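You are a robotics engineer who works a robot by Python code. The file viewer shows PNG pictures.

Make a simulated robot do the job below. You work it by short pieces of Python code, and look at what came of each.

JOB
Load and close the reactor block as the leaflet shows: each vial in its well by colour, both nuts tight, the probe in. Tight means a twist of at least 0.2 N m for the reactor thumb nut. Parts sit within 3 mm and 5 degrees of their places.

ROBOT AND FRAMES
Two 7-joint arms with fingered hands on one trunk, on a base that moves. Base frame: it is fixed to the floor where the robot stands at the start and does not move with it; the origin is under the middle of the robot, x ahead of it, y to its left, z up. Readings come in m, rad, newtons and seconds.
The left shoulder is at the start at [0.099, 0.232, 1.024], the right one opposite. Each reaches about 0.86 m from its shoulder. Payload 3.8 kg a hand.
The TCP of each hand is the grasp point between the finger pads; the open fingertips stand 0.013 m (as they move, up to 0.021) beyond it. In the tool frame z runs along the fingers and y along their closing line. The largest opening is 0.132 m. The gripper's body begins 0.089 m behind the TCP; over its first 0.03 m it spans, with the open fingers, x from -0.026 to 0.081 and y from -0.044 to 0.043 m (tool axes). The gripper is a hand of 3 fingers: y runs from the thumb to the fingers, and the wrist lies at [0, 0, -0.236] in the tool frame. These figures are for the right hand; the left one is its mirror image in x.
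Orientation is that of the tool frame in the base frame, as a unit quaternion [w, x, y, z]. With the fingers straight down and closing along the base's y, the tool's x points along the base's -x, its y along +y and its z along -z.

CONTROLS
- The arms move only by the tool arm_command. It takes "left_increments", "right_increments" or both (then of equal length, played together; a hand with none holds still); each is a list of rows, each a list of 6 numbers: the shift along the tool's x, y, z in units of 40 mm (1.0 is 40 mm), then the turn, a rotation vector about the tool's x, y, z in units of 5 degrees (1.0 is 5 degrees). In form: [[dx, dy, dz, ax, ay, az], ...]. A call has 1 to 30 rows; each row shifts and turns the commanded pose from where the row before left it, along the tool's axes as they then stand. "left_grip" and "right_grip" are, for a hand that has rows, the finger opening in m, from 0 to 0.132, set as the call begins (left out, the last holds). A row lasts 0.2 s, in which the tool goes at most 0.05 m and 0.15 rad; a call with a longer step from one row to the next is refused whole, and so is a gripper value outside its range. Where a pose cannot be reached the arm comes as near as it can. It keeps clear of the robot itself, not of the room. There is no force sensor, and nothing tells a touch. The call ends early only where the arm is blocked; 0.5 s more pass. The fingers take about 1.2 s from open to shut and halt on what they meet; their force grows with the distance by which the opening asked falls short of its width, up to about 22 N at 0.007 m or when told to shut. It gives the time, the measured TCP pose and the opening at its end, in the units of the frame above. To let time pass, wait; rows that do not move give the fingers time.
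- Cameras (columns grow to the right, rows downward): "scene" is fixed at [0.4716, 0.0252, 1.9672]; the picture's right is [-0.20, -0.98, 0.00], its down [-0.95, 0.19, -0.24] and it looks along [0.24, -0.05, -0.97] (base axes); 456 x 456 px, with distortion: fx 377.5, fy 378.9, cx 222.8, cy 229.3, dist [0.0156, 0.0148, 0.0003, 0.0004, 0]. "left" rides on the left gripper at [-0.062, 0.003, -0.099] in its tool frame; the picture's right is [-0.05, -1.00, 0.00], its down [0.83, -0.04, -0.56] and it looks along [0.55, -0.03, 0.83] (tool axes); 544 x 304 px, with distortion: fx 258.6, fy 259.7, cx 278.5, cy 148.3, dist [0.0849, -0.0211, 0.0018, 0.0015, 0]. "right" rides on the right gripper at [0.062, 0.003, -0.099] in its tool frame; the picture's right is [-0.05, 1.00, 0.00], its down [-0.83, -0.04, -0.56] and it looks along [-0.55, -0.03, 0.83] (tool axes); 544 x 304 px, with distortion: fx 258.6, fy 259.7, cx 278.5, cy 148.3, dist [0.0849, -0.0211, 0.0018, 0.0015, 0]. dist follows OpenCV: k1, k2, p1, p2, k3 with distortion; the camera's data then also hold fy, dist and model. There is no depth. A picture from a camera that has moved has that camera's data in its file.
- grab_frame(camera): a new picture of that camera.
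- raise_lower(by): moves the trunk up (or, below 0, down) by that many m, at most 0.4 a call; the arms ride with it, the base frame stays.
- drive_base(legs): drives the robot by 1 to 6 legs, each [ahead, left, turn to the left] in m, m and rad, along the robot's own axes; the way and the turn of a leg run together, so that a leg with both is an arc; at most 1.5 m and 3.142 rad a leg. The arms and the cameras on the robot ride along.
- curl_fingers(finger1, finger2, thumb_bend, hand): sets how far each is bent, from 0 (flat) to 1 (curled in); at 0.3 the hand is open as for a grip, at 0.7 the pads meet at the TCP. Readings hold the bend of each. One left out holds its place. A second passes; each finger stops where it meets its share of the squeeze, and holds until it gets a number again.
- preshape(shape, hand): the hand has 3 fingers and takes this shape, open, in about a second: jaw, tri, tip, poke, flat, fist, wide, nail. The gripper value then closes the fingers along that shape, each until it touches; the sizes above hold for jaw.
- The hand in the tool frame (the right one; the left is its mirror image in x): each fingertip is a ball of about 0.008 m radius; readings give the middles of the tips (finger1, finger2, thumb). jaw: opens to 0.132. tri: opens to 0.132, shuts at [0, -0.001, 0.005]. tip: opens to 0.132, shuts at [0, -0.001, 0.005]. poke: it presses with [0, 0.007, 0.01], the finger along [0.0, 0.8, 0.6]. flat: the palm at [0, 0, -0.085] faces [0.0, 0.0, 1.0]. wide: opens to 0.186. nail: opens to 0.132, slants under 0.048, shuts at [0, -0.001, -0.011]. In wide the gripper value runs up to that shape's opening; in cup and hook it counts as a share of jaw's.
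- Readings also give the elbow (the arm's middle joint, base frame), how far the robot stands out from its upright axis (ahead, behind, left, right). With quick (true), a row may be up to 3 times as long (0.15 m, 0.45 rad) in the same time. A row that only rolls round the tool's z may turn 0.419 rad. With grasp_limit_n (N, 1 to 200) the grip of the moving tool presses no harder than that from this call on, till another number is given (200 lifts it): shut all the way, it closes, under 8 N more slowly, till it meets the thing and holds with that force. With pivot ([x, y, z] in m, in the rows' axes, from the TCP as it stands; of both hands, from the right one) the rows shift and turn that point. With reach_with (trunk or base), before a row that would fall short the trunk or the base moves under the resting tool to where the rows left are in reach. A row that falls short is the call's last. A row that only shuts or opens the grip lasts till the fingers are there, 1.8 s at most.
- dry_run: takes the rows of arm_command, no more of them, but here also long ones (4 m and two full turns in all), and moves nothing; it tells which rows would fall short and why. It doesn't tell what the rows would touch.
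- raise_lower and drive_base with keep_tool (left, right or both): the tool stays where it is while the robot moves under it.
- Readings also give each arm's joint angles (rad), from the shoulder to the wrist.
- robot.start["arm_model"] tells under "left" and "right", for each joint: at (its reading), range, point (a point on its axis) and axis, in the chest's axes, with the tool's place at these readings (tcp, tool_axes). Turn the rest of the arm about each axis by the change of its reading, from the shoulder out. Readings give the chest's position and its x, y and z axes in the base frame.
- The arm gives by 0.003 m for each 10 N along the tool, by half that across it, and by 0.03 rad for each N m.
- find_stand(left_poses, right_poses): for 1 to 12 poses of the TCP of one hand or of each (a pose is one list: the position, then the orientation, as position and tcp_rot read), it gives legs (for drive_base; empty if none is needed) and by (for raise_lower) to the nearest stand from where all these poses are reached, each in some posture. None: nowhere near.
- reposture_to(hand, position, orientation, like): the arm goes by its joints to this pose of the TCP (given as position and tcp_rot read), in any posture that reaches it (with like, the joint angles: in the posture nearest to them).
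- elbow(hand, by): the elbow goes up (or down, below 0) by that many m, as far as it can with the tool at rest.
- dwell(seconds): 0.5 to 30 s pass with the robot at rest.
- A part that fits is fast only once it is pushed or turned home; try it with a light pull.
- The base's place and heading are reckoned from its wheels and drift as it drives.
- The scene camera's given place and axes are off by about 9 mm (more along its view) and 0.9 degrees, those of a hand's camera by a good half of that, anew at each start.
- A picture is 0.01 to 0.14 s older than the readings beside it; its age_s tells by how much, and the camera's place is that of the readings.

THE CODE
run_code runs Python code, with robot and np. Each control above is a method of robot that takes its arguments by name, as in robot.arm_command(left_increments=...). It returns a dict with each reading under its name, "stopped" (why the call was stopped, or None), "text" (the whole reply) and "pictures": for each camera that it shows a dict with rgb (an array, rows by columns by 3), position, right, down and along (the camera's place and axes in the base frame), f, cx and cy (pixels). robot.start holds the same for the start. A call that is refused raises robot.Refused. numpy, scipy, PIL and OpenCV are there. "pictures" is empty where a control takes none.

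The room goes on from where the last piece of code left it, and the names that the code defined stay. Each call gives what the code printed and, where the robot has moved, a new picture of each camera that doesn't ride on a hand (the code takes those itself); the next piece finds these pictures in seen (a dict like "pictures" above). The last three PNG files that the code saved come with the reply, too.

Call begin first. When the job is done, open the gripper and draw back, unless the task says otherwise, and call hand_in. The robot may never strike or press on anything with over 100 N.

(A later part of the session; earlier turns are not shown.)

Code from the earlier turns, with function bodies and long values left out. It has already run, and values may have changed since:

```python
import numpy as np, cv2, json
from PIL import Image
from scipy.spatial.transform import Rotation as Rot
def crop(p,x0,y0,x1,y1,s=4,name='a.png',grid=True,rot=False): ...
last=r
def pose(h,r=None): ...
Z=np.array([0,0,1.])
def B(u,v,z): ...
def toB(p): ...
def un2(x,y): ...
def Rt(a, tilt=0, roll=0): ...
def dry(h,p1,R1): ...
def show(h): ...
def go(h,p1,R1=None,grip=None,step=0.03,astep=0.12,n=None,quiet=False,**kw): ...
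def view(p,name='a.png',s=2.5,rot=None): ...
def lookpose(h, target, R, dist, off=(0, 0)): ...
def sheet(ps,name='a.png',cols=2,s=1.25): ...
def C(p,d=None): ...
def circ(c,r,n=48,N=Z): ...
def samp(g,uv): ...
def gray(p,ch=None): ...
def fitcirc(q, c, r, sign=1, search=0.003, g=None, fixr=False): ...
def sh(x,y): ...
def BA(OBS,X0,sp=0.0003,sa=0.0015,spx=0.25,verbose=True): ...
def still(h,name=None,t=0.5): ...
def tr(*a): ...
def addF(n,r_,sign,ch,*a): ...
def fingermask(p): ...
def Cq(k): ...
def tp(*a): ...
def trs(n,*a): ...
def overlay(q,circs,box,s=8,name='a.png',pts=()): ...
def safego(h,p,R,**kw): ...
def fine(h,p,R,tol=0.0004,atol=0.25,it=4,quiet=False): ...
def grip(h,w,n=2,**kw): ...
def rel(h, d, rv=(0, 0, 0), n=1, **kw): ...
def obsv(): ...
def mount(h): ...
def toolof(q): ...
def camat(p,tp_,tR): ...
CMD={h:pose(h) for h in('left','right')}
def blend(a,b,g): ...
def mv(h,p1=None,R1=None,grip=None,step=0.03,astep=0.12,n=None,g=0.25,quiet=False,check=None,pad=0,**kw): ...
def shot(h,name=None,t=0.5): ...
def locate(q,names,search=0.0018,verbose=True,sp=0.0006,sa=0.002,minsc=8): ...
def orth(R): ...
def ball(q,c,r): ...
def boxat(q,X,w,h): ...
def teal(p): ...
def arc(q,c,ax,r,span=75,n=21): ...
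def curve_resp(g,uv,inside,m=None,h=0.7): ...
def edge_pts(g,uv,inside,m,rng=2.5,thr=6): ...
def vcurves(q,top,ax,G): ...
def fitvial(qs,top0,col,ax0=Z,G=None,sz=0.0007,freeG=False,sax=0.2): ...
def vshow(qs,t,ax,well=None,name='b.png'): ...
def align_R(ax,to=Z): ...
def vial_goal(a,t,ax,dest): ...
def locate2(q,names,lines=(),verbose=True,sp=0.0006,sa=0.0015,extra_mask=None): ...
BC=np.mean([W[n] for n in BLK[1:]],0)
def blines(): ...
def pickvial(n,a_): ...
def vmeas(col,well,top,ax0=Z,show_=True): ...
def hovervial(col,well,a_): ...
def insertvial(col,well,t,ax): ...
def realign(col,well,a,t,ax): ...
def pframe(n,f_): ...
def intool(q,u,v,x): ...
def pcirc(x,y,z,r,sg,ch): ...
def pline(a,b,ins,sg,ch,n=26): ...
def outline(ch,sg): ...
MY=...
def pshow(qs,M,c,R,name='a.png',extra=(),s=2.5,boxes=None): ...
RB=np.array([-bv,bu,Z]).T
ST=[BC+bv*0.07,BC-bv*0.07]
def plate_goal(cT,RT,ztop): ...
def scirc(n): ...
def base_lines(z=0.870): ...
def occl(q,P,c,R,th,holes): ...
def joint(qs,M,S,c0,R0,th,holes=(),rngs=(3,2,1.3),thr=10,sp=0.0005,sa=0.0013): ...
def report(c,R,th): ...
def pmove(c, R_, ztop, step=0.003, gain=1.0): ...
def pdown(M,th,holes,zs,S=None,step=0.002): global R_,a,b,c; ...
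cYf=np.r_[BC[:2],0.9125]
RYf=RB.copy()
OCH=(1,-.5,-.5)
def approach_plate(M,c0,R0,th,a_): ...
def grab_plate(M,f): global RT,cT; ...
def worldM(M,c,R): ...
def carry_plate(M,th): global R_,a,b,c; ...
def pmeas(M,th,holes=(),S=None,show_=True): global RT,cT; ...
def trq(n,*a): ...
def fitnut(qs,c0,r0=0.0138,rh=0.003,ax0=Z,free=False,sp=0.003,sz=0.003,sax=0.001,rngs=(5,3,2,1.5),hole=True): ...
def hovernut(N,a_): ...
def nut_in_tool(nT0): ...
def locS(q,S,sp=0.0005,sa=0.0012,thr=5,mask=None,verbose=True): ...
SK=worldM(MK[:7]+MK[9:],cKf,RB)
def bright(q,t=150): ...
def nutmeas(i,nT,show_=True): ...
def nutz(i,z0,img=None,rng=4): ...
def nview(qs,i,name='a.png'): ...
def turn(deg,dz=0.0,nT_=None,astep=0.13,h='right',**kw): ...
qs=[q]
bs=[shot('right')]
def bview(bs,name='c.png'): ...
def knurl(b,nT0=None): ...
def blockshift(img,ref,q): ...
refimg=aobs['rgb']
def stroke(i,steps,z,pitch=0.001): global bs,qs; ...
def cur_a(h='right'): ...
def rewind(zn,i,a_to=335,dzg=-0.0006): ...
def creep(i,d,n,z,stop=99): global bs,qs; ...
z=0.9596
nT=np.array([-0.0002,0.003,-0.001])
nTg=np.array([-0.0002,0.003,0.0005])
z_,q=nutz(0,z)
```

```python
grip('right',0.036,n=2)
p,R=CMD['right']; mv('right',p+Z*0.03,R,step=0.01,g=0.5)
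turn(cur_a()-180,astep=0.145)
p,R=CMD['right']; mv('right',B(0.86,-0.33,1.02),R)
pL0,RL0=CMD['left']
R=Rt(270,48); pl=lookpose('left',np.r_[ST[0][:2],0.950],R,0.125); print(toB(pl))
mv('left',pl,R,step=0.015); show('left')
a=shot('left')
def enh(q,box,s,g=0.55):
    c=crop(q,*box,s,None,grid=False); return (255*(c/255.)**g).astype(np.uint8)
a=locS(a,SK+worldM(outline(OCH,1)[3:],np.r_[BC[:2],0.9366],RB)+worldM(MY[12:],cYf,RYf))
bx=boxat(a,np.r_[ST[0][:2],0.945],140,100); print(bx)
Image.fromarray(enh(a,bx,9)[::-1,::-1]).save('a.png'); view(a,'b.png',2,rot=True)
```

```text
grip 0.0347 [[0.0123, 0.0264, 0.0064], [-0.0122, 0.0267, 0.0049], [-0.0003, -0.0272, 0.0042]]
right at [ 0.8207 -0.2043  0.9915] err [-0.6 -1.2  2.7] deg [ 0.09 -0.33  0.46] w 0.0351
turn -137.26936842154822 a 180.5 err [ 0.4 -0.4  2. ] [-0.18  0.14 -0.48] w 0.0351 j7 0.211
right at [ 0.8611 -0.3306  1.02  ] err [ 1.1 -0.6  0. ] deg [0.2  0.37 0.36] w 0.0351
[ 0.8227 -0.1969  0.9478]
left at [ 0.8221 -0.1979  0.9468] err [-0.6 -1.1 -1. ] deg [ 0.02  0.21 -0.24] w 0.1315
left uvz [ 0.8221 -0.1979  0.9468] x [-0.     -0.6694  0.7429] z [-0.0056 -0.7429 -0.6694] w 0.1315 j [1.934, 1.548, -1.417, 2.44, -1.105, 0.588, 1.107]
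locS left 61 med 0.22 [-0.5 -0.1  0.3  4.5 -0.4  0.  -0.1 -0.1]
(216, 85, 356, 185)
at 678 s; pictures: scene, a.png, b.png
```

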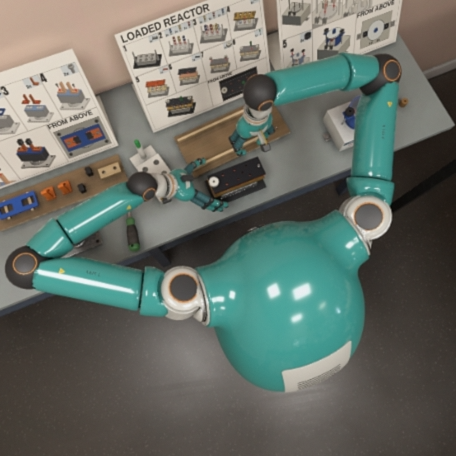

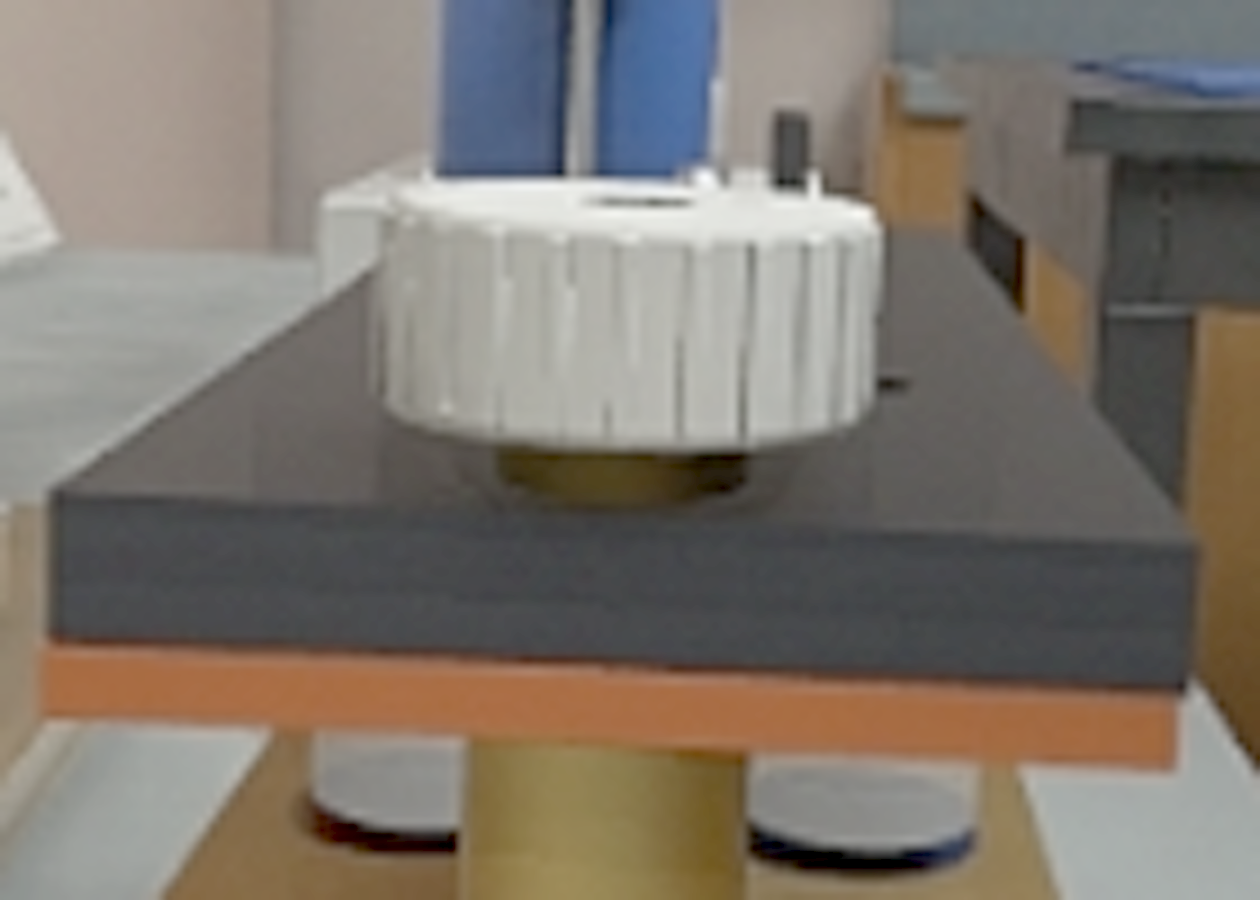

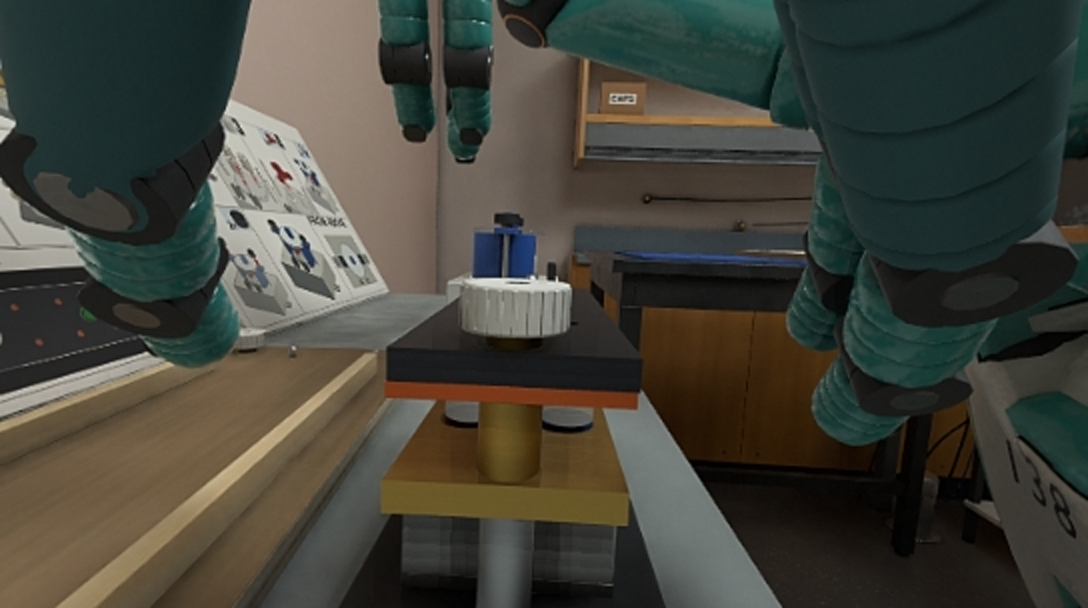

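```python
mv('left',pL0,RL0,step=0.015)
aobs=locS(shot('left'),SK+worldM(outline(OCH,1)[3:],np.r_[BC[:2],0.9366],RB)); refimg=aobs['rgb']
z,q=nutz(0,0.959); print(z)
def goto_nut(i,ztcp,a_=335):
    R=Rt(a_); nn=nT*[1,1,0]
    if abs(cur_a()-a_)>100: mv('right',np.r_[(ST[i]-Rt((cur_a()+a_)/2)@nn)[:2],1.0],Rt((cur_a()+a_)/2),grip=0.036,quiet=True)
    mv('right',np.r_[(ST[i]-R@nn)[:2],0.99],R,grip=0.036,quiet=True)
    mv('right',np.r_[(ST[i]-R@nn)[:2],ztcp+0.008],R,step=0.008,quiet=True)
    b=locS(shot('right'),SK); CMD['right']=blend(CMD['right'],toolof(b),0.8)
    mv('right',np.r_[(ST[i]-R@nn)[:2],ztcp],R,step=0.004,g=0)
    b=locS(shot('right'),SK); print('tool',toB(toolof(b)[0]+toolof(b)[1]@nn-ST[i])*1e3,toolof(b)[0][2])
goto_nut(0,0.9596)
grip('right',0.0,n=2,grasp_limit_n=14)
creep(0,7,14,z,stop=14)
```

```text
left at [ 0.824  -0.1041  0.9746] err [ 1.6  0.9 -0.1] deg [-0.06  0.16 -0.12] w 0.1315
locS left 199 med 0.14 [ 0.   0.9  0.1  0.5  0.6 -0.2 -0.  -0.4]
0.959
locS right 161 med 0.14 [-1.  -0.7  0.4  0.1 -0.1 -2.4 -0.  -0.7]
right at [ 0.8253 -0.2022  0.96  ] err [0.6 0.6 0.4] deg [-0.18  0.18  0.11] w 0.0351
locS right 142 med 0.17 [ 0.3 -0.1  0.5 -0.   0.1 -2.  -0.  -0.7]
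tool [-0.0202  0.2814  9.3572] 0.9596494146126942
grip 0.0161 [[0.0118, 0.0169, 0.0051], [-0.0121, 0.017, 0.0052], [-0.0001, -0.0155, 0.0039]]
start (3.3, 15.3, array([0.1, 3.1]))
turn 7 a 327.9 err [0.8 0.7 0.1] [0.02 0.11 0.09] w 0.0156 j7 -2.318
   total 7 knurl (-1.8, 14.8, array([-0. ,  3.3])) d -5.1 lag 5.1 z 0.9593 block [(0, 0), (0, 0)]
turn 7 a 321.0 err [-0.4  0.4  0. ] [0.03 0.11 0.01] w 0.0147 j7 -2.199
   total 14 knurl (-2.1, 12.3, array([-0.1,  3.3])) d -0.3 lag 5.4 z 0.9593 block [(0, 0), (0, 0)]
turn 7 a 314.2 err [-0.4  0.4  0.1] [ 0.03  0.11 -0.2 ] w 0.0147 j7 -2.082
   total 21 knurl (-2.7, 13.5, array([-0.1,  3.2])) d -0.6 lag 6.0 z 0.9592 block [(0, 0), (0, 0)]
turn 7 a 307.3 err [ 0.2  0.8 -0.5] [ 0.26  0.02 -0.28] w 0.0146 j7 -1.962
   total 28 knurl (-3.3, 14.8, array([-0.2,  3.4])) d -0.6 lag 6.6 z 0.959 block [(0, 0), (0, 0)]
turn 7 a 300.3 err [ 0.2  1.  -0.6] [ 0.3   0.11 -0.34] w 0.0148 j7 -1.841
   total 35 knurl (-3.8, 16.9, array([-0.2,  3.4])) d -0.5 lag 7.1 z 0.959 block [(0, 0), (0, 0)]
turn 7 a 293.4 err [-0.3 -0.4 -0.4] [ 0.09 -0.31 -0.42] w 0.0146 j7 -1.73
   total 42 knurl (-4.7, 14.7, array([-0.3,  3.3])) d -0.9 lag 8.0 z 0.9589 block [(0, 0), (0, 0)]
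turn 7 a 285.9 err [-0.4 -0.2 -0.4] [-0.06 -0.1   0.07] w 0.0146 j7 -1.602
   total 49 knurl (-4.9, 12.0, array([-0.2,  3.3])) d -0.2 lag 8.2 z 0.9589 block [(0, 0), (0, 0)]
turn 7 a 279.6 err [ 0.2 -0.   0.2] [ 0.19 -0.13 -0.57] w 0.0146 j7 -1.487
   total 56 knurl (-5.3, 14.4, array([-0.3,  3.3])) d -0.4 lag 8.6 z 0.9589 block [(0, 0), (0, 0)]
turn 7 a 272.3 err [ 0.2 -0.1  0.2] [ 0.11 -0.23 -0.28] w 0.0146 j7 -1.365
   total 63 knurl (-5.7, 21.0, array([-0.4,  3.3])) d -0.4 lag 9.0 z 0.959 block [(0, 0), (0, 0)]
turn 7 a 265.3 err [0.1 0.1 0.1] [ 0.01 -0.16 -0.28] w 0.0147 j7 -1.244
   total 70 knurl (-6.6, 22.0, array([-0.4,  3.3])) d -0.9 lag 9.9 z 0.959 block [(0, 0), (0, 0)]
turn 7 a 258.1 err [0.1 0.1 0.2] [ 0.08 -0.24 -0.14] w 0.0147 j7 -1.122
   total 77 knurl (-7.2, 18.7, array([-0.4,  3.3])) d -0.6 lag 10.5 z 0.9589 block [(0, 0), (0, 0)]
turn 7 a 251.6 err [-0.4 -0.1 -0.9] [ 0.08 -0.09 -0.57] w 0.0148 j7 -1.011
   total 84 knurl (5.8, 18.6, array([-0.6,  3.5])) d -2.0 lag 12.5 z 0.9589 block [(0, 0), (0, 0)]
turn 7 a 244.2 err [-0.3 -1.2  1. ] [ 0.09  0.07 -0.16] w 0.0147 j7 -0.885
   total 91 knurl (-0.7, 17.5, array([-2.2,  3.6])) d -6.5 lag 19.0 z 0.9586 block [(0, 0), (0, 0)]
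   stop
at 712 s; pictures: scene, b.png, c.png
```

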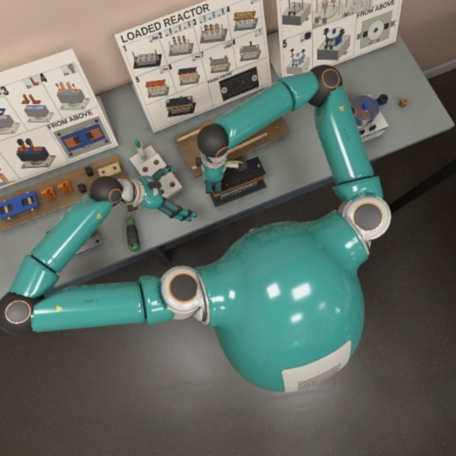

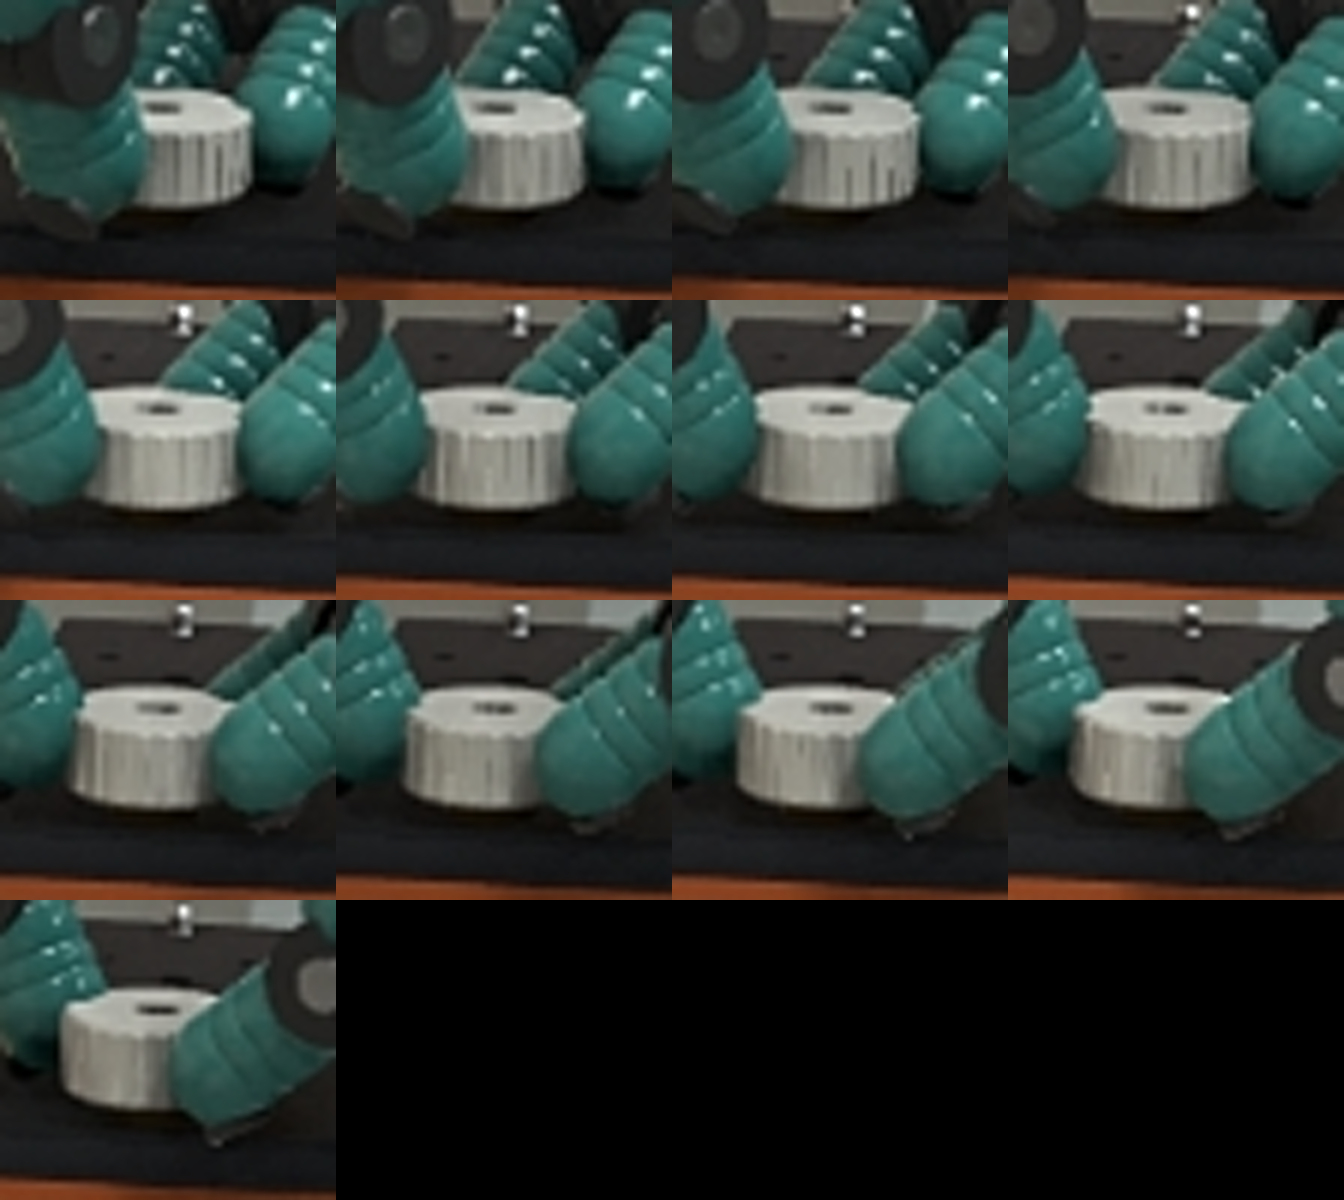

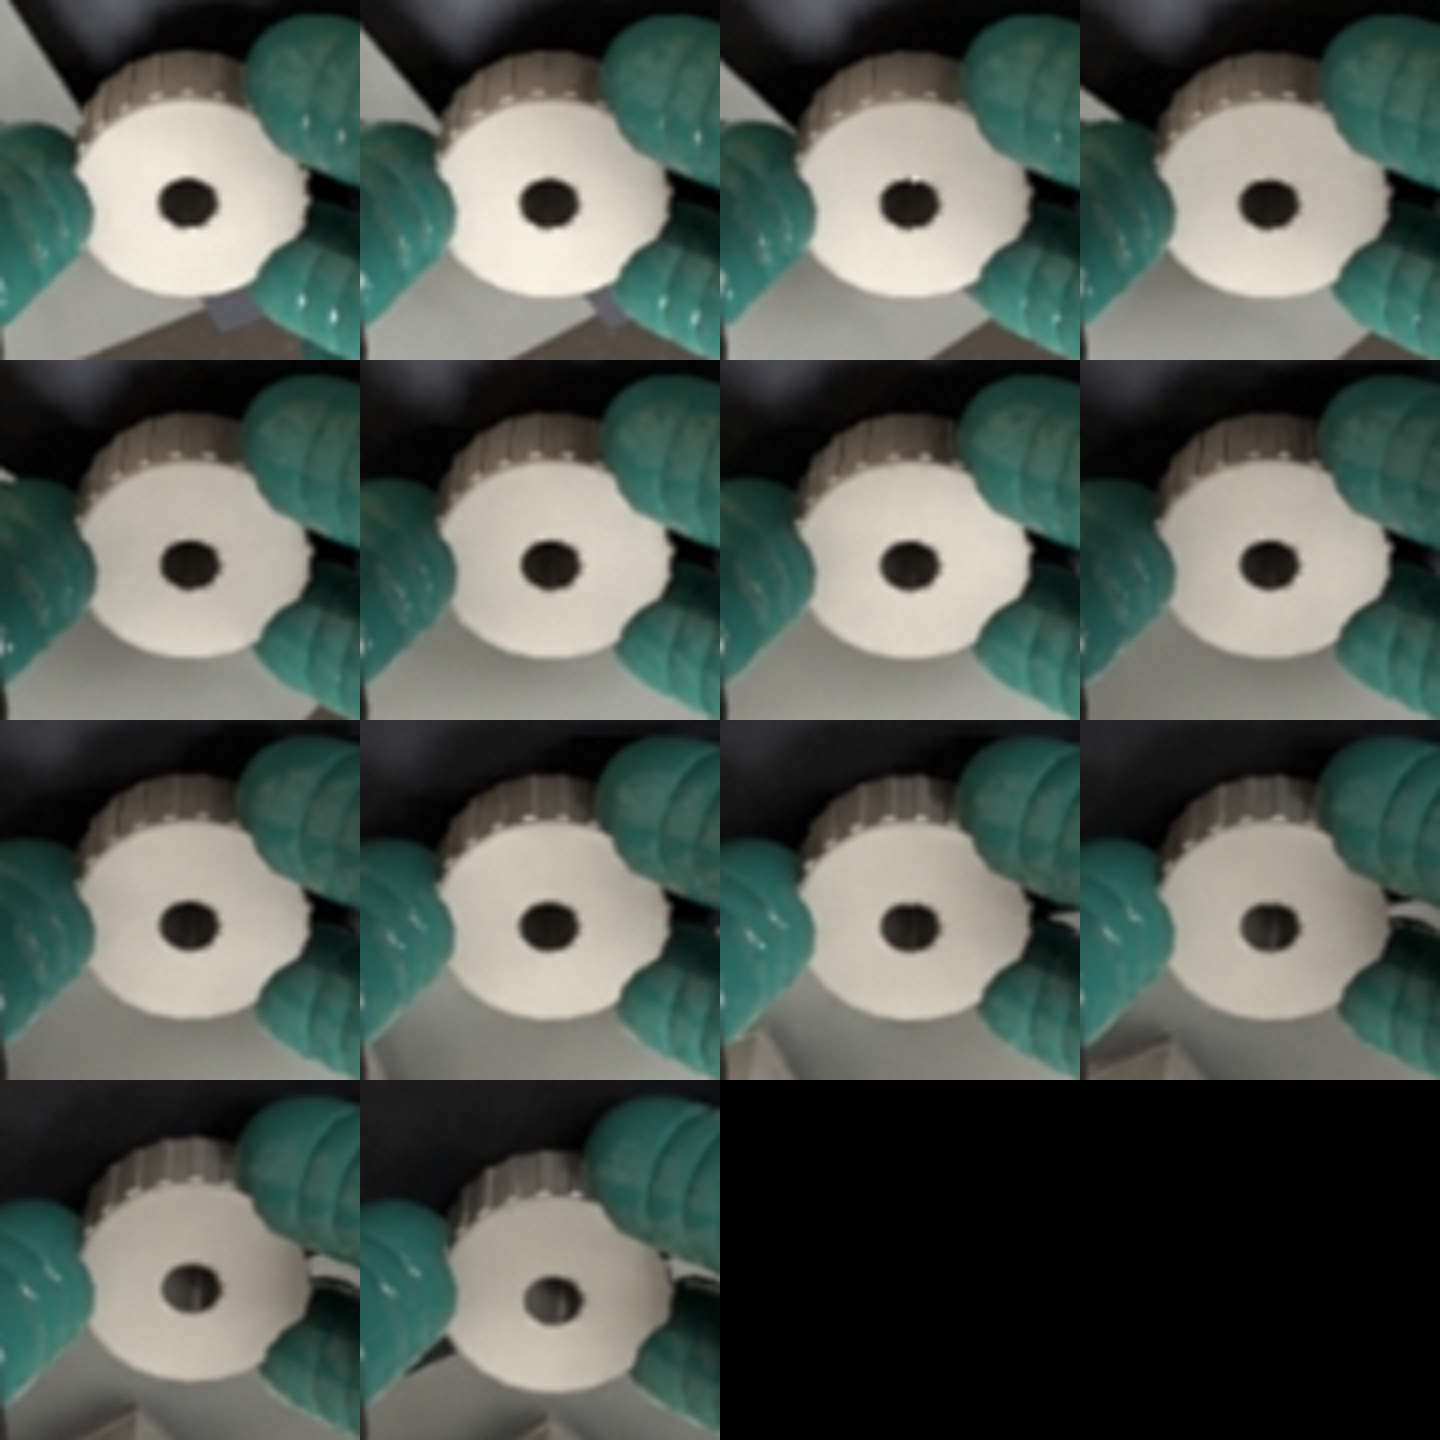

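```python
def springback():
    b0=shot('right'); r0=dict(last); k0=knurl(b0,nTg)
    grip('right',0.036,n=2); b1=shot('right'); k1=knurl(b1,nTg)
    R0=pose('right',r0)[1];R1=pose('right')[1]
    q0=locS(b0,SK,sp=0.001,sa=0.004,verbose=False); q1=dict(q0); q1['rgb']=b1['rgb']; q1=locS(q1,SK,sp=0.001,sa=0.008,verbose=False)
    d=np.degrees(Rot.from_matrix(toolof(q0)[1].T@toolof(q1)[1]).as_rotvec())
    print('spring-back deg: readings',np.round(np.degrees(Rot.from_matrix(R0.T@R1).as_rotvec()),2),'camera',np.round(d,2),'-> Nm',round(np.radians(d[2])/0.03,2),'shift',np.round(toB(toolof(q1)[0]-toolof(q0)[0])*1e3,1),'j',np.array(last['right_joint angles'])-r0['right_joint angles'],k0,k1)
    return b0,b1
b0,b1=springback(); sheet([b0,b1],cols=1,s=2)
```

```text
grip 0.0348 [[0.0125, 0.0268, 0.0065], [-0.0118, 0.0258, 0.0053], [-0.0002, -0.0273, 0.0051]]
spring-back deg: readings [0.   0.   0.16] camera [-0.09 -0.2   0.08] -> Nm 0.05 shift [0.4 0.7 0. ] j [ 0.    -0.002  0.     0.     0.     0.     0.004] (-0.7, 19.5, array([-2.2,  3.6])) (-1.4, 19.6, array([-1.4,  3.6]))
at 714 s; pictures: scene, a.png
```

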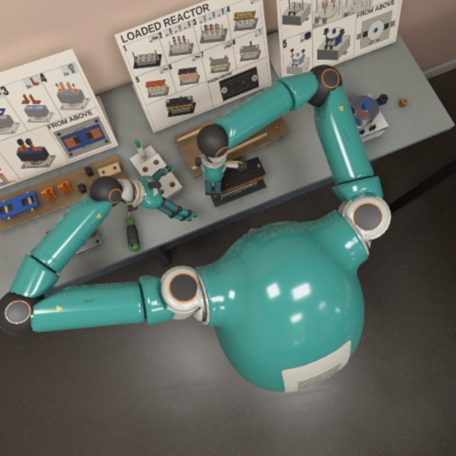

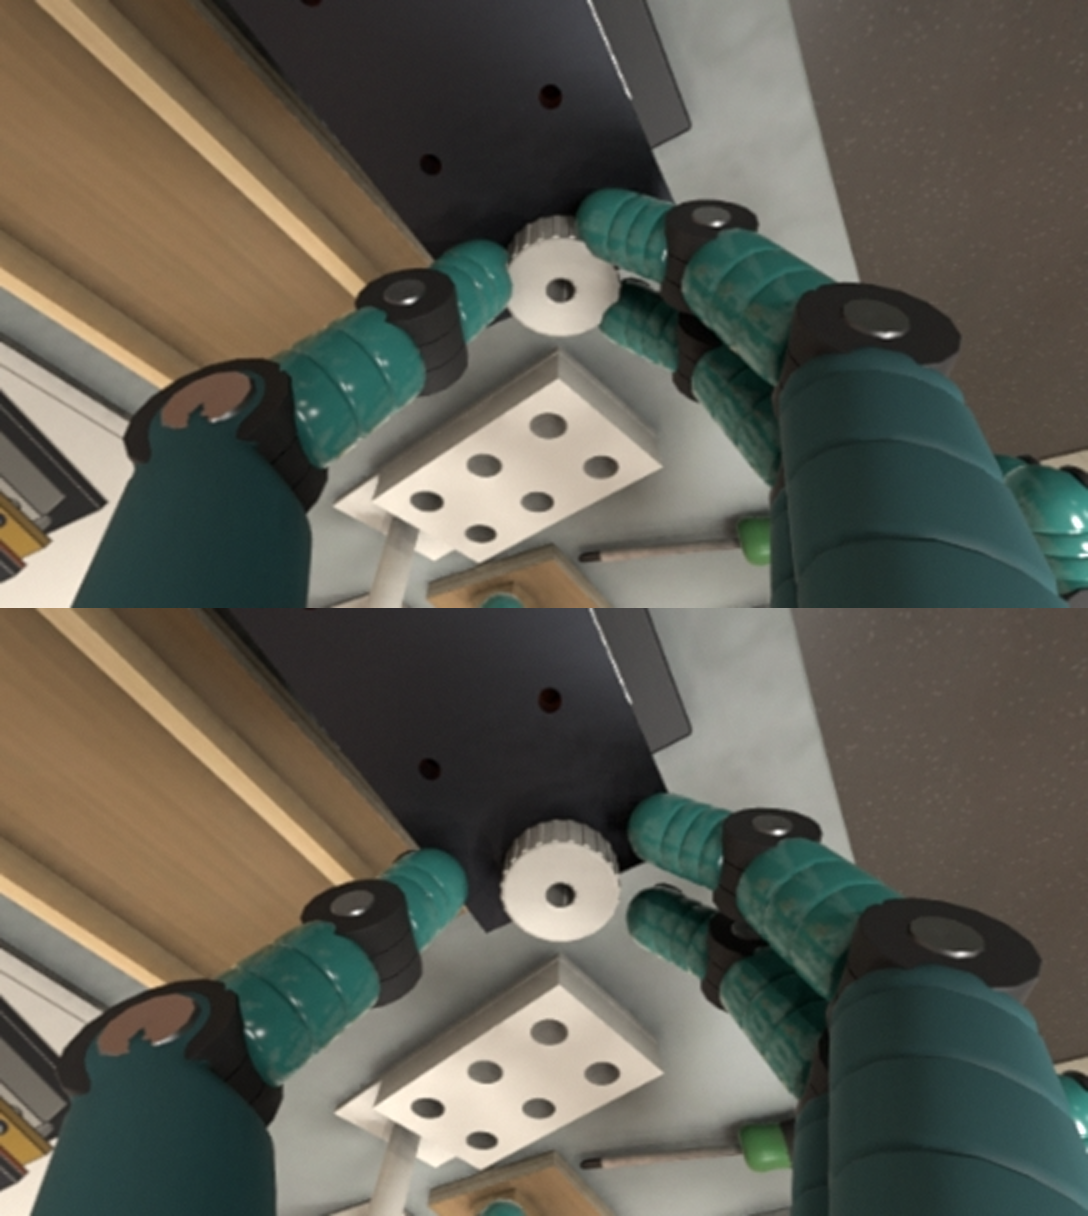

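```python
def recentre(i,ztcp):
    p,R=CMD['right']; nn=nT*[1,1,0]
    mv('right',p+Z*0.003,R,g=0,quiet=True)
    b=shot('right'); tp_,tR=toolof(b); b=locS(b,SK,verbose=False); CMD['right']=blend(CMD['right'],toolof(b),0.7)
    R=Rt(cur_a()); mv('right',np.r_[(ST[i]-R@nn)[:2],ztcp],R,g=0)
nT=np.array([0.0,0.0031,-0.001])
recentre(0,0.9592)
print(knurl(shot('right'),nTg))
grip('right',0.0,n=3,grasp_limit_n=200)
creep(0,6,12,0.9588,stop=26)
b0,b1=springback()
```

```text
right at [ 0.8265 -0.206   0.9599] err [0.5 0.8 0.7] deg [ 0.05 -0.1  -0.05] w 0.0341
(-1.1, 17.6, array([-0.4,  3.5]))
grip 0.0174 [[0.0111, 0.0168, 0.0043], [-0.0118, 0.0178, 0.0052], [0.0009, -0.0159, 0.0043]]
start (-1.3, 14.6, array([-1. ,  3.3]))
turn 6 a 238.1 err [-0.3  1.2  0.4] [-0.16  0.03 -0.03] w 0.0172 j7 -0.782
   total 6 knurl (-7.5, 15.9, array([-1.1,  3.3])) d -6.2 lag 6.2 z 0.9585 block [(0, 0), (0, 0)]
turn 6 a 232.2 err [-0.3  1.   0.6] [ 0.    0.   -0.15] w 0.017 j7 -0.679
   total 12 knurl (2.2, 13.3, array([-1.1,  3.3])) d -5.3 lag 11.5 z 0.9585 block [(0, 0), (0, 0)]
turn 6 a 226.3 err [-0.5  0.8 -0.8] [-0.05  0.1  -0.29] w 0.0169 j7 -0.585
   total 18 knurl (-3.2, 15.1, array([-1.4,  3.4])) d -5.4 lag 16.9 z 0.9584 block [(0, 0), (0, 0)]
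turn 6 a 220.7 err [-0.8  0.7 -0.8] [-0.2   0.41 -0.66] w 0.0166 j7 -0.485
   total 24 knurl (-7.2, 14.0, array([-1.7,  3.4])) d -4.0 lag 20.9 z 0.9582 block [(0, 0), (0, 0)]
turn 6 a 214.3 err [-1.5  1.   0.5] [-0.19  0.17 -0.24] w 0.0166 j7 -0.379
   total 30 knurl (7.0, 16.3, array([-1.7,  3.4])) d -0.8 lag 21.7 z None block [(0, 0), (0, 0)]
turn 6 a 208.6 err [-1.6  1.1  0.5] [ 0.07  0.15 -0.58] w 0.0166 j7 -0.278
   total 36 knurl (6.3, 18.2, array([-1.8,  3.3])) d -0.7 lag 22.4 z None block [(0, 0), (0, 0)]
turn 6 a 202.8 err [-1.2 -1.1 -0.4] [ 0.04  0.25 -0.78] w 0.0166 j7 -0.18
   total 42 knurl (6.1, 17.9, array([-1.8,  3.3])) d -0.2 lag 22.6 z None block [(0, 0), (0, 0)]
turn 6 a 196.9 err [-1.2 -1.  -0.3] [ 0.28 -0.17 -0.83] w 0.0166 j7 -0.073
   total 48 knurl (5.2, 19.9, array([-1.7,  3.4])) d -0.9 lag 23.5 z 0.9588 block [(1, 0), (0, 0)]
turn 6 a 190.4 err [-1.9  0.7  0.3] [-0.06  0.34 -0.38] w 0.0169 j7 0.035
   total 54 knurl (1.5, 19.6, array([-2.4,  3.6])) d -3.7 lag 27.2 z 0.9588 block [(1, 0), (1, 0)]
   stop
grip 0.0354 [[0.0117, 0.0257, 0.0046], [-0.0122, 0.0261, 0.0053], [0.0, -0.0267, 0.0041]]
spring-back deg: readings [ 0.04 -0.22  0.58] camera [-0.18 -0.16  0.42] -> Nm 0.24 shift [1.1 0.6 0.3] j [ 0.     0.     0.    -0.002 -0.002  0.     0.005] (1.7, 22.0, array([-2.4,  3.6])) (0.9, 20.5, array([-0.9,  3.3]))
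at 735 s; pictures: scene, b.png, c.png
```

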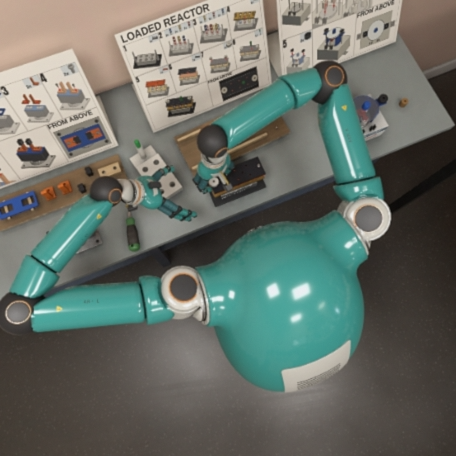

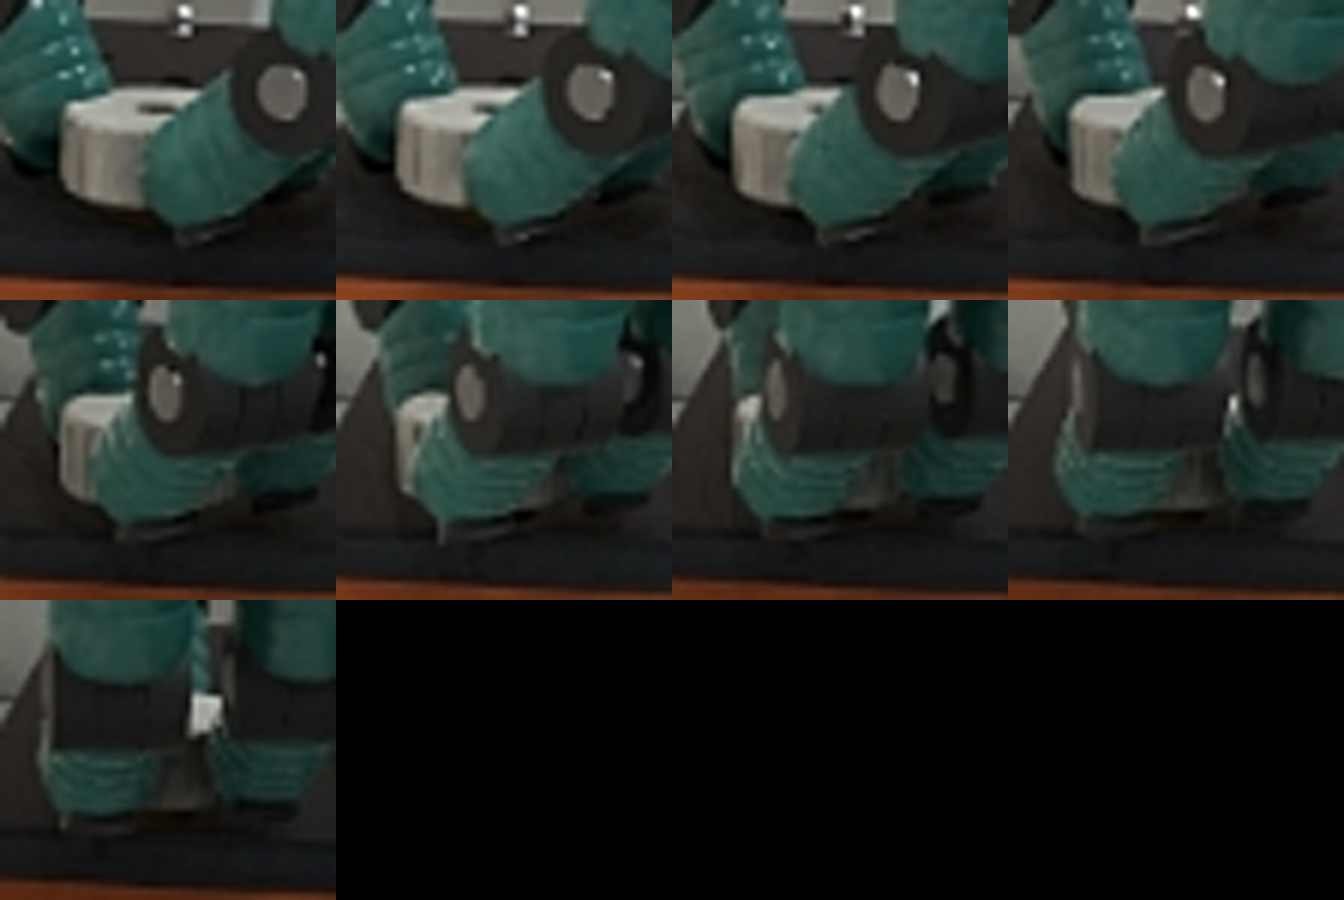

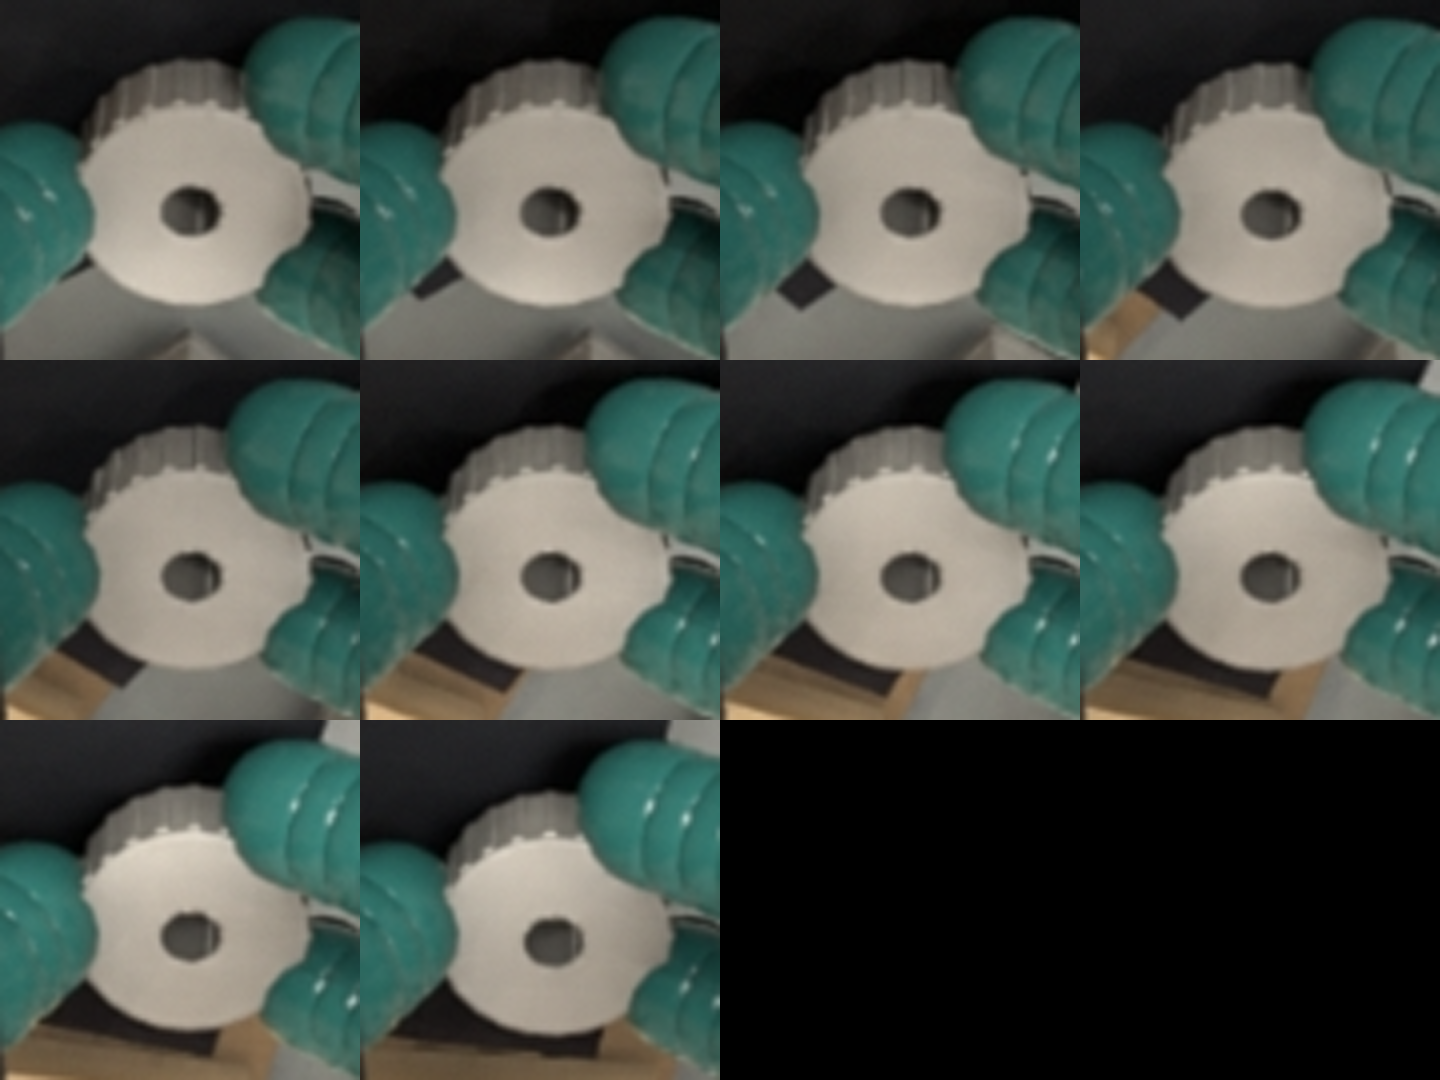

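```python
p,R=CMD['right']; mv('right',p+Z*0.003,R,g=0.3,quiet=True)
turn(cur_a()-300,astep=0.145)
recentre(0,0.9580)
b=locS(shot('right'),SK); print(toolof(b)[0][2],knurl(b,nTg))
nTg=np.array([-0.0002,0.003,-0.0003])
grip('right',0.0,n=3,grasp_limit_n=200)
creep(0,6,9,0.9588,stop=28)
b0,b1=springback()
```

```text
turn -110.01154482530424 a 300.2 err [ 0.3  0.1 -0.4] [ 0.05 -0.01 -0.19] w 0.0354 j7 -1.845
right at [ 0.8251 -0.2032  0.9581] err [-0.8  0.7  0.1] deg [-0.25  0.04 -0.09] w 0.0354
locS right 50 med 0.17 [-0.9 -0.2 -0.2 -0.  -0.1 -0.3 -0.1 -0.8]
0.9580661348865748 (5.5, 13.1, array([-0.8,  2.7]))
grip 0.0154 [[0.0128, 0.0152, 0.0039], [-0.0121, 0.0152, 0.0048], [-0.0005, -0.0144, 0.0031]]
start (5.9, 15.7, array([-0.4,  3.2]))
turn 6 a 294.2 err [-0.4 -0.8  0.9] [-0.05  0.15 -0.17] w 0.0154 j7 -1.738
   total 6 knurl (0.4, 12.2, array([-0.5,  3.3])) d -5.5 lag 5.5 z 0.959 block [(0, 0), (0, 0)]
turn 6 a 288.2 err [ 0.3  0.5 -0.5] [-0.04  0.16 -0.17] w 0.015 j7 -1.639
   total 12 knurl (-5.2, 11.0, array([-1.8,  3.2])) d -5.6 lag 11.1 z 0.9589 block [(0, 0), (0, 0)]
turn 6 a 281.8 err [ 0.8 -0.9 -1. ] [ 0.32 -0.35  0.22] w 0.0137 j7 -1.527
   total 18 knurl (2.8, 11.7, array([-2.6,  3.6])) d -7.0 lag 18.1 z 0.9587 block [(0, 0), (0, 0)]
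turn 6 a 276.2 err [ 0.8 -1.  -0.9] [ 0.09 -0.07 -0.18] w 0.0136 j7 -1.431
   total 24 knurl (-1.5, 13.4, array([-2.6,  3.6])) d -4.3 lag 22.4 z 0.9587 block [(0, 0), (0, 0)]
turn 6 a 270.3 err [ 0.7 -1.2 -0.2] [ 0.06  0.25 -0.29] w 0.013 j7 -1.332
   total 30 knurl (-6.2, 13.6, array([-3.1,  3.7])) d -4.7 lag 27.1 z 0.9586 block [(0, 0), (0, 0)]
turn 6 a 264.2 err [ 1.1 -1.1 -0.3] [ 0.08  0.08 -0.2 ] w 0.0127 j7 -1.227
   total 36 knurl (5.2, 3.1, array([-0.4,  2. ])) d -3.6 lag 30.7 z 0.9587 block [(0, 0), (0, 0)]
   stop
grip 0.036 [[0.0117, 0.0266, 0.0052], [-0.0124, 0.0261, 0.0047], [0.0002, -0.0271, 0.004]]
spring-back deg: readings [0. 0. 0.] camera [-0.05 -0.16 -0.09] -> Nm -0.05 shift [-1.2  1.5  1.1] j [ 0.002 -0.002  0.002  0.     0.002  0.     0.003] (4.8, 3.9, array([-0.4,  2. ])) (3.8, 22.7, array([-1. ,  3.3]))
at 755 s; pictures: scene, b.png, c.png
```

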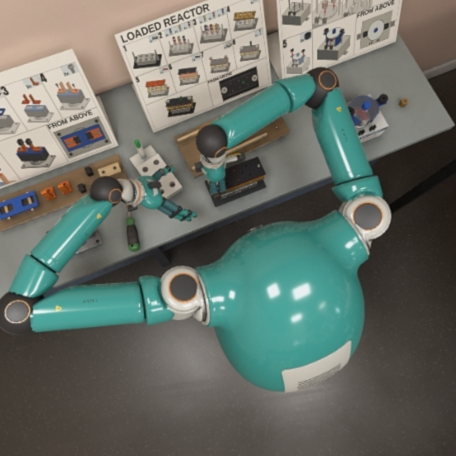

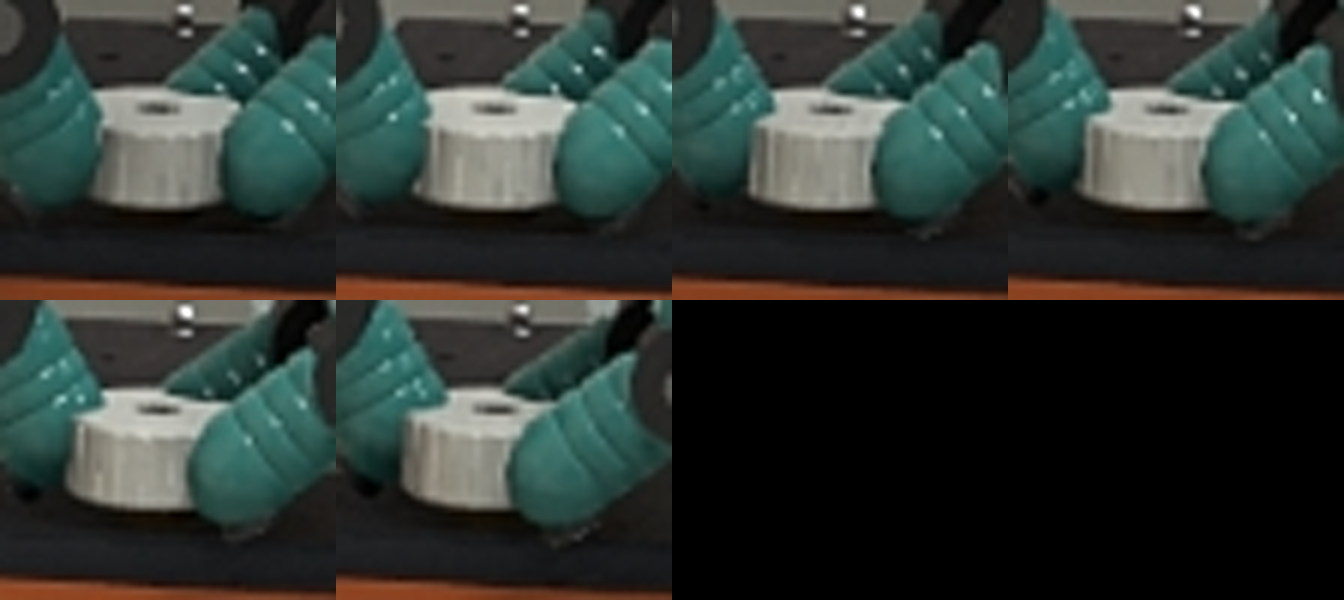

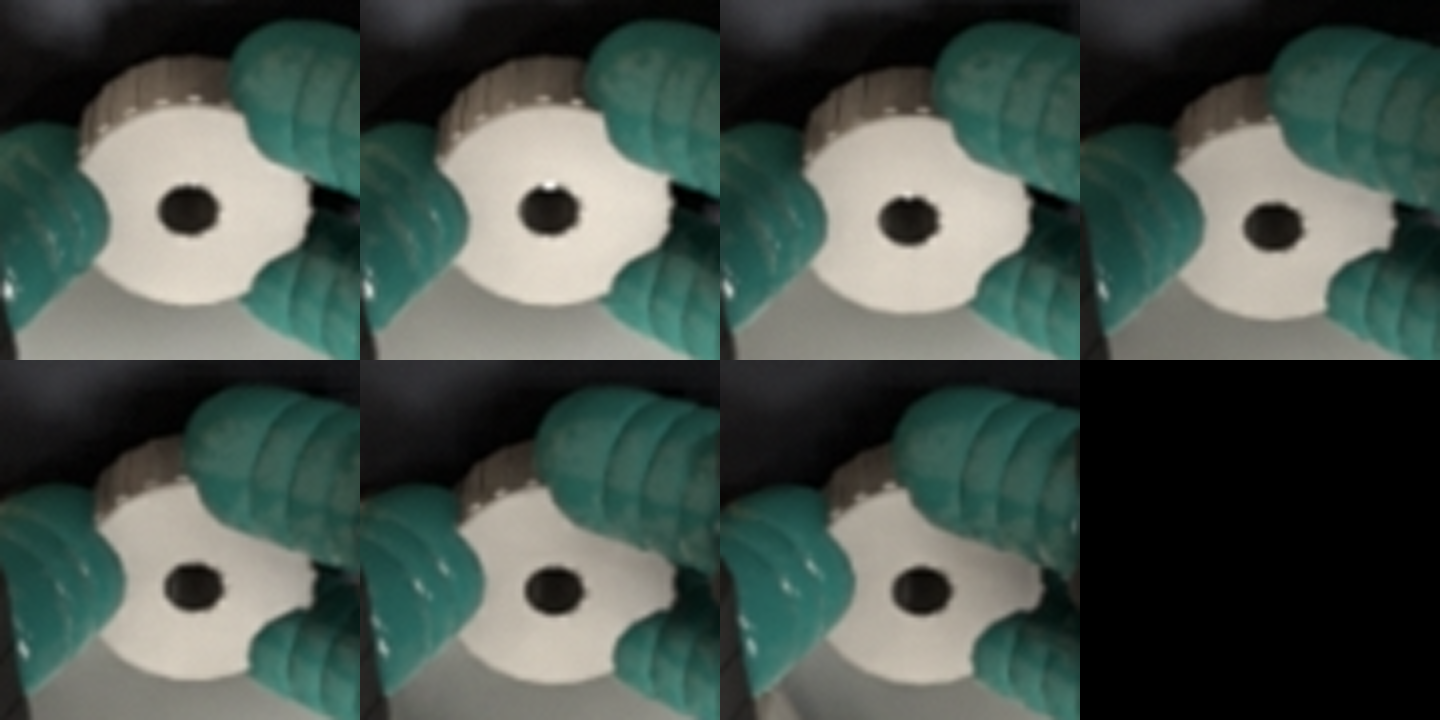

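```python
sheet([bs[0],bs[-1]],'a.png',cols=1,s=2)
recentre(0,0.9597)
grip('right',0.0,n=3,grasp_limit_n=200); print(last['right_bend'])
p0,R0=CMD['right']; b0=locS(shot('right'),SK,verbose=False); t0=toolof(b0)[0]; j0=np.array(last['right_joint angles'])
for dy in (0.002,0.004,0,-0.002,-0.004,0):
    mv('right',p0+R0@np.array([0,dy,0]),R0,g=0,quiet=True,step=0.001)
    b=locS(shot('right'),SK,sp=0.001,verbose=False); d=R0.T@(toolof(b)[0]-t0)
    q=shot('left')
    print(dy,'moved',np.round(d*1e3,1),'w',last['right_grip_width'],np.round(np.array(last['right_fingertips'])*1e3,1).tolist(),knurl(b,nTg+[0,-d[1],0]),blockshift(q['rgb'],refimg,aobs))
```

```text
right at [ 0.8259 -0.2046  0.9615] err [-0.4  1.2  1.8] deg [-0.09 -0.07  0.04] w 0.0364
grip 0.0183 [[0.0127, 0.0155, 0.0055], [-0.012, 0.0166, 0.0055], [0.0001, -0.0164, 0.0028]]
[0.66, 0.65, 0.65]
0.002 moved [-0.1  0.4  0.1] w 0.018 [[12.7, 15.5, 5.5], [-12.0, 16.6, 5.5], [0.1, -16.4, 2.8]] (4.0, 23.1, array([0. , 2.5])) [(0, 0), (0, 0)]
0.004 moved [ 0.4  4.8 -0.5] w 0.0176 [[12.7, 15.5, 5.5], [-12.0, 16.6, 5.5], [-0.5, -17.3, 3.3]] (-7.4, 16.9, array([0.1, 1.3])) [(-3, -1), (-3, 0)]
0 moved [-0.2  1.7 -1.8] w 0.0158 [[11.6, 15.7, 5.1], [-11.6, 16.5, 5.2], [0.1, -16.5, 4.1]] (3.4, 20.8, array([0.1, 3.2])) [(-2, -1), (-3, 0)]
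-0.002 moved [ 0.1 -0.4 -1.2] w 0.0162 [[11.6, 15.7, 5.1], [-11.6, 16.5, 5.2], [-0.3, -14.8, 4.2]] (3.6, 24.7, array([0.3, 3.9])) [(-1, -1), (-2, 0)]
-0.004 moved [-0.  -1.2 -0.7] w 0.0161 [[11.6, 15.7, 5.1], [-11.6, 16.5, 5.2], [-0.3, -14.8, 4.2]] (4.4, 21.3, array([0.4, 4. ])) [(2, 0), (1, -1)]
0 moved [-0.2  0.4 -0.3] w 0.0166 [[11.8, 15.1, 4.4], [-11.9, 15.1, 5.0], [-0.4, -16.6, 4.2]] (5.1, 19.9, array([0.3, 2.4])) [(2, 0), (2, -1)]
at 770 s; pictures: scene, a.png
```

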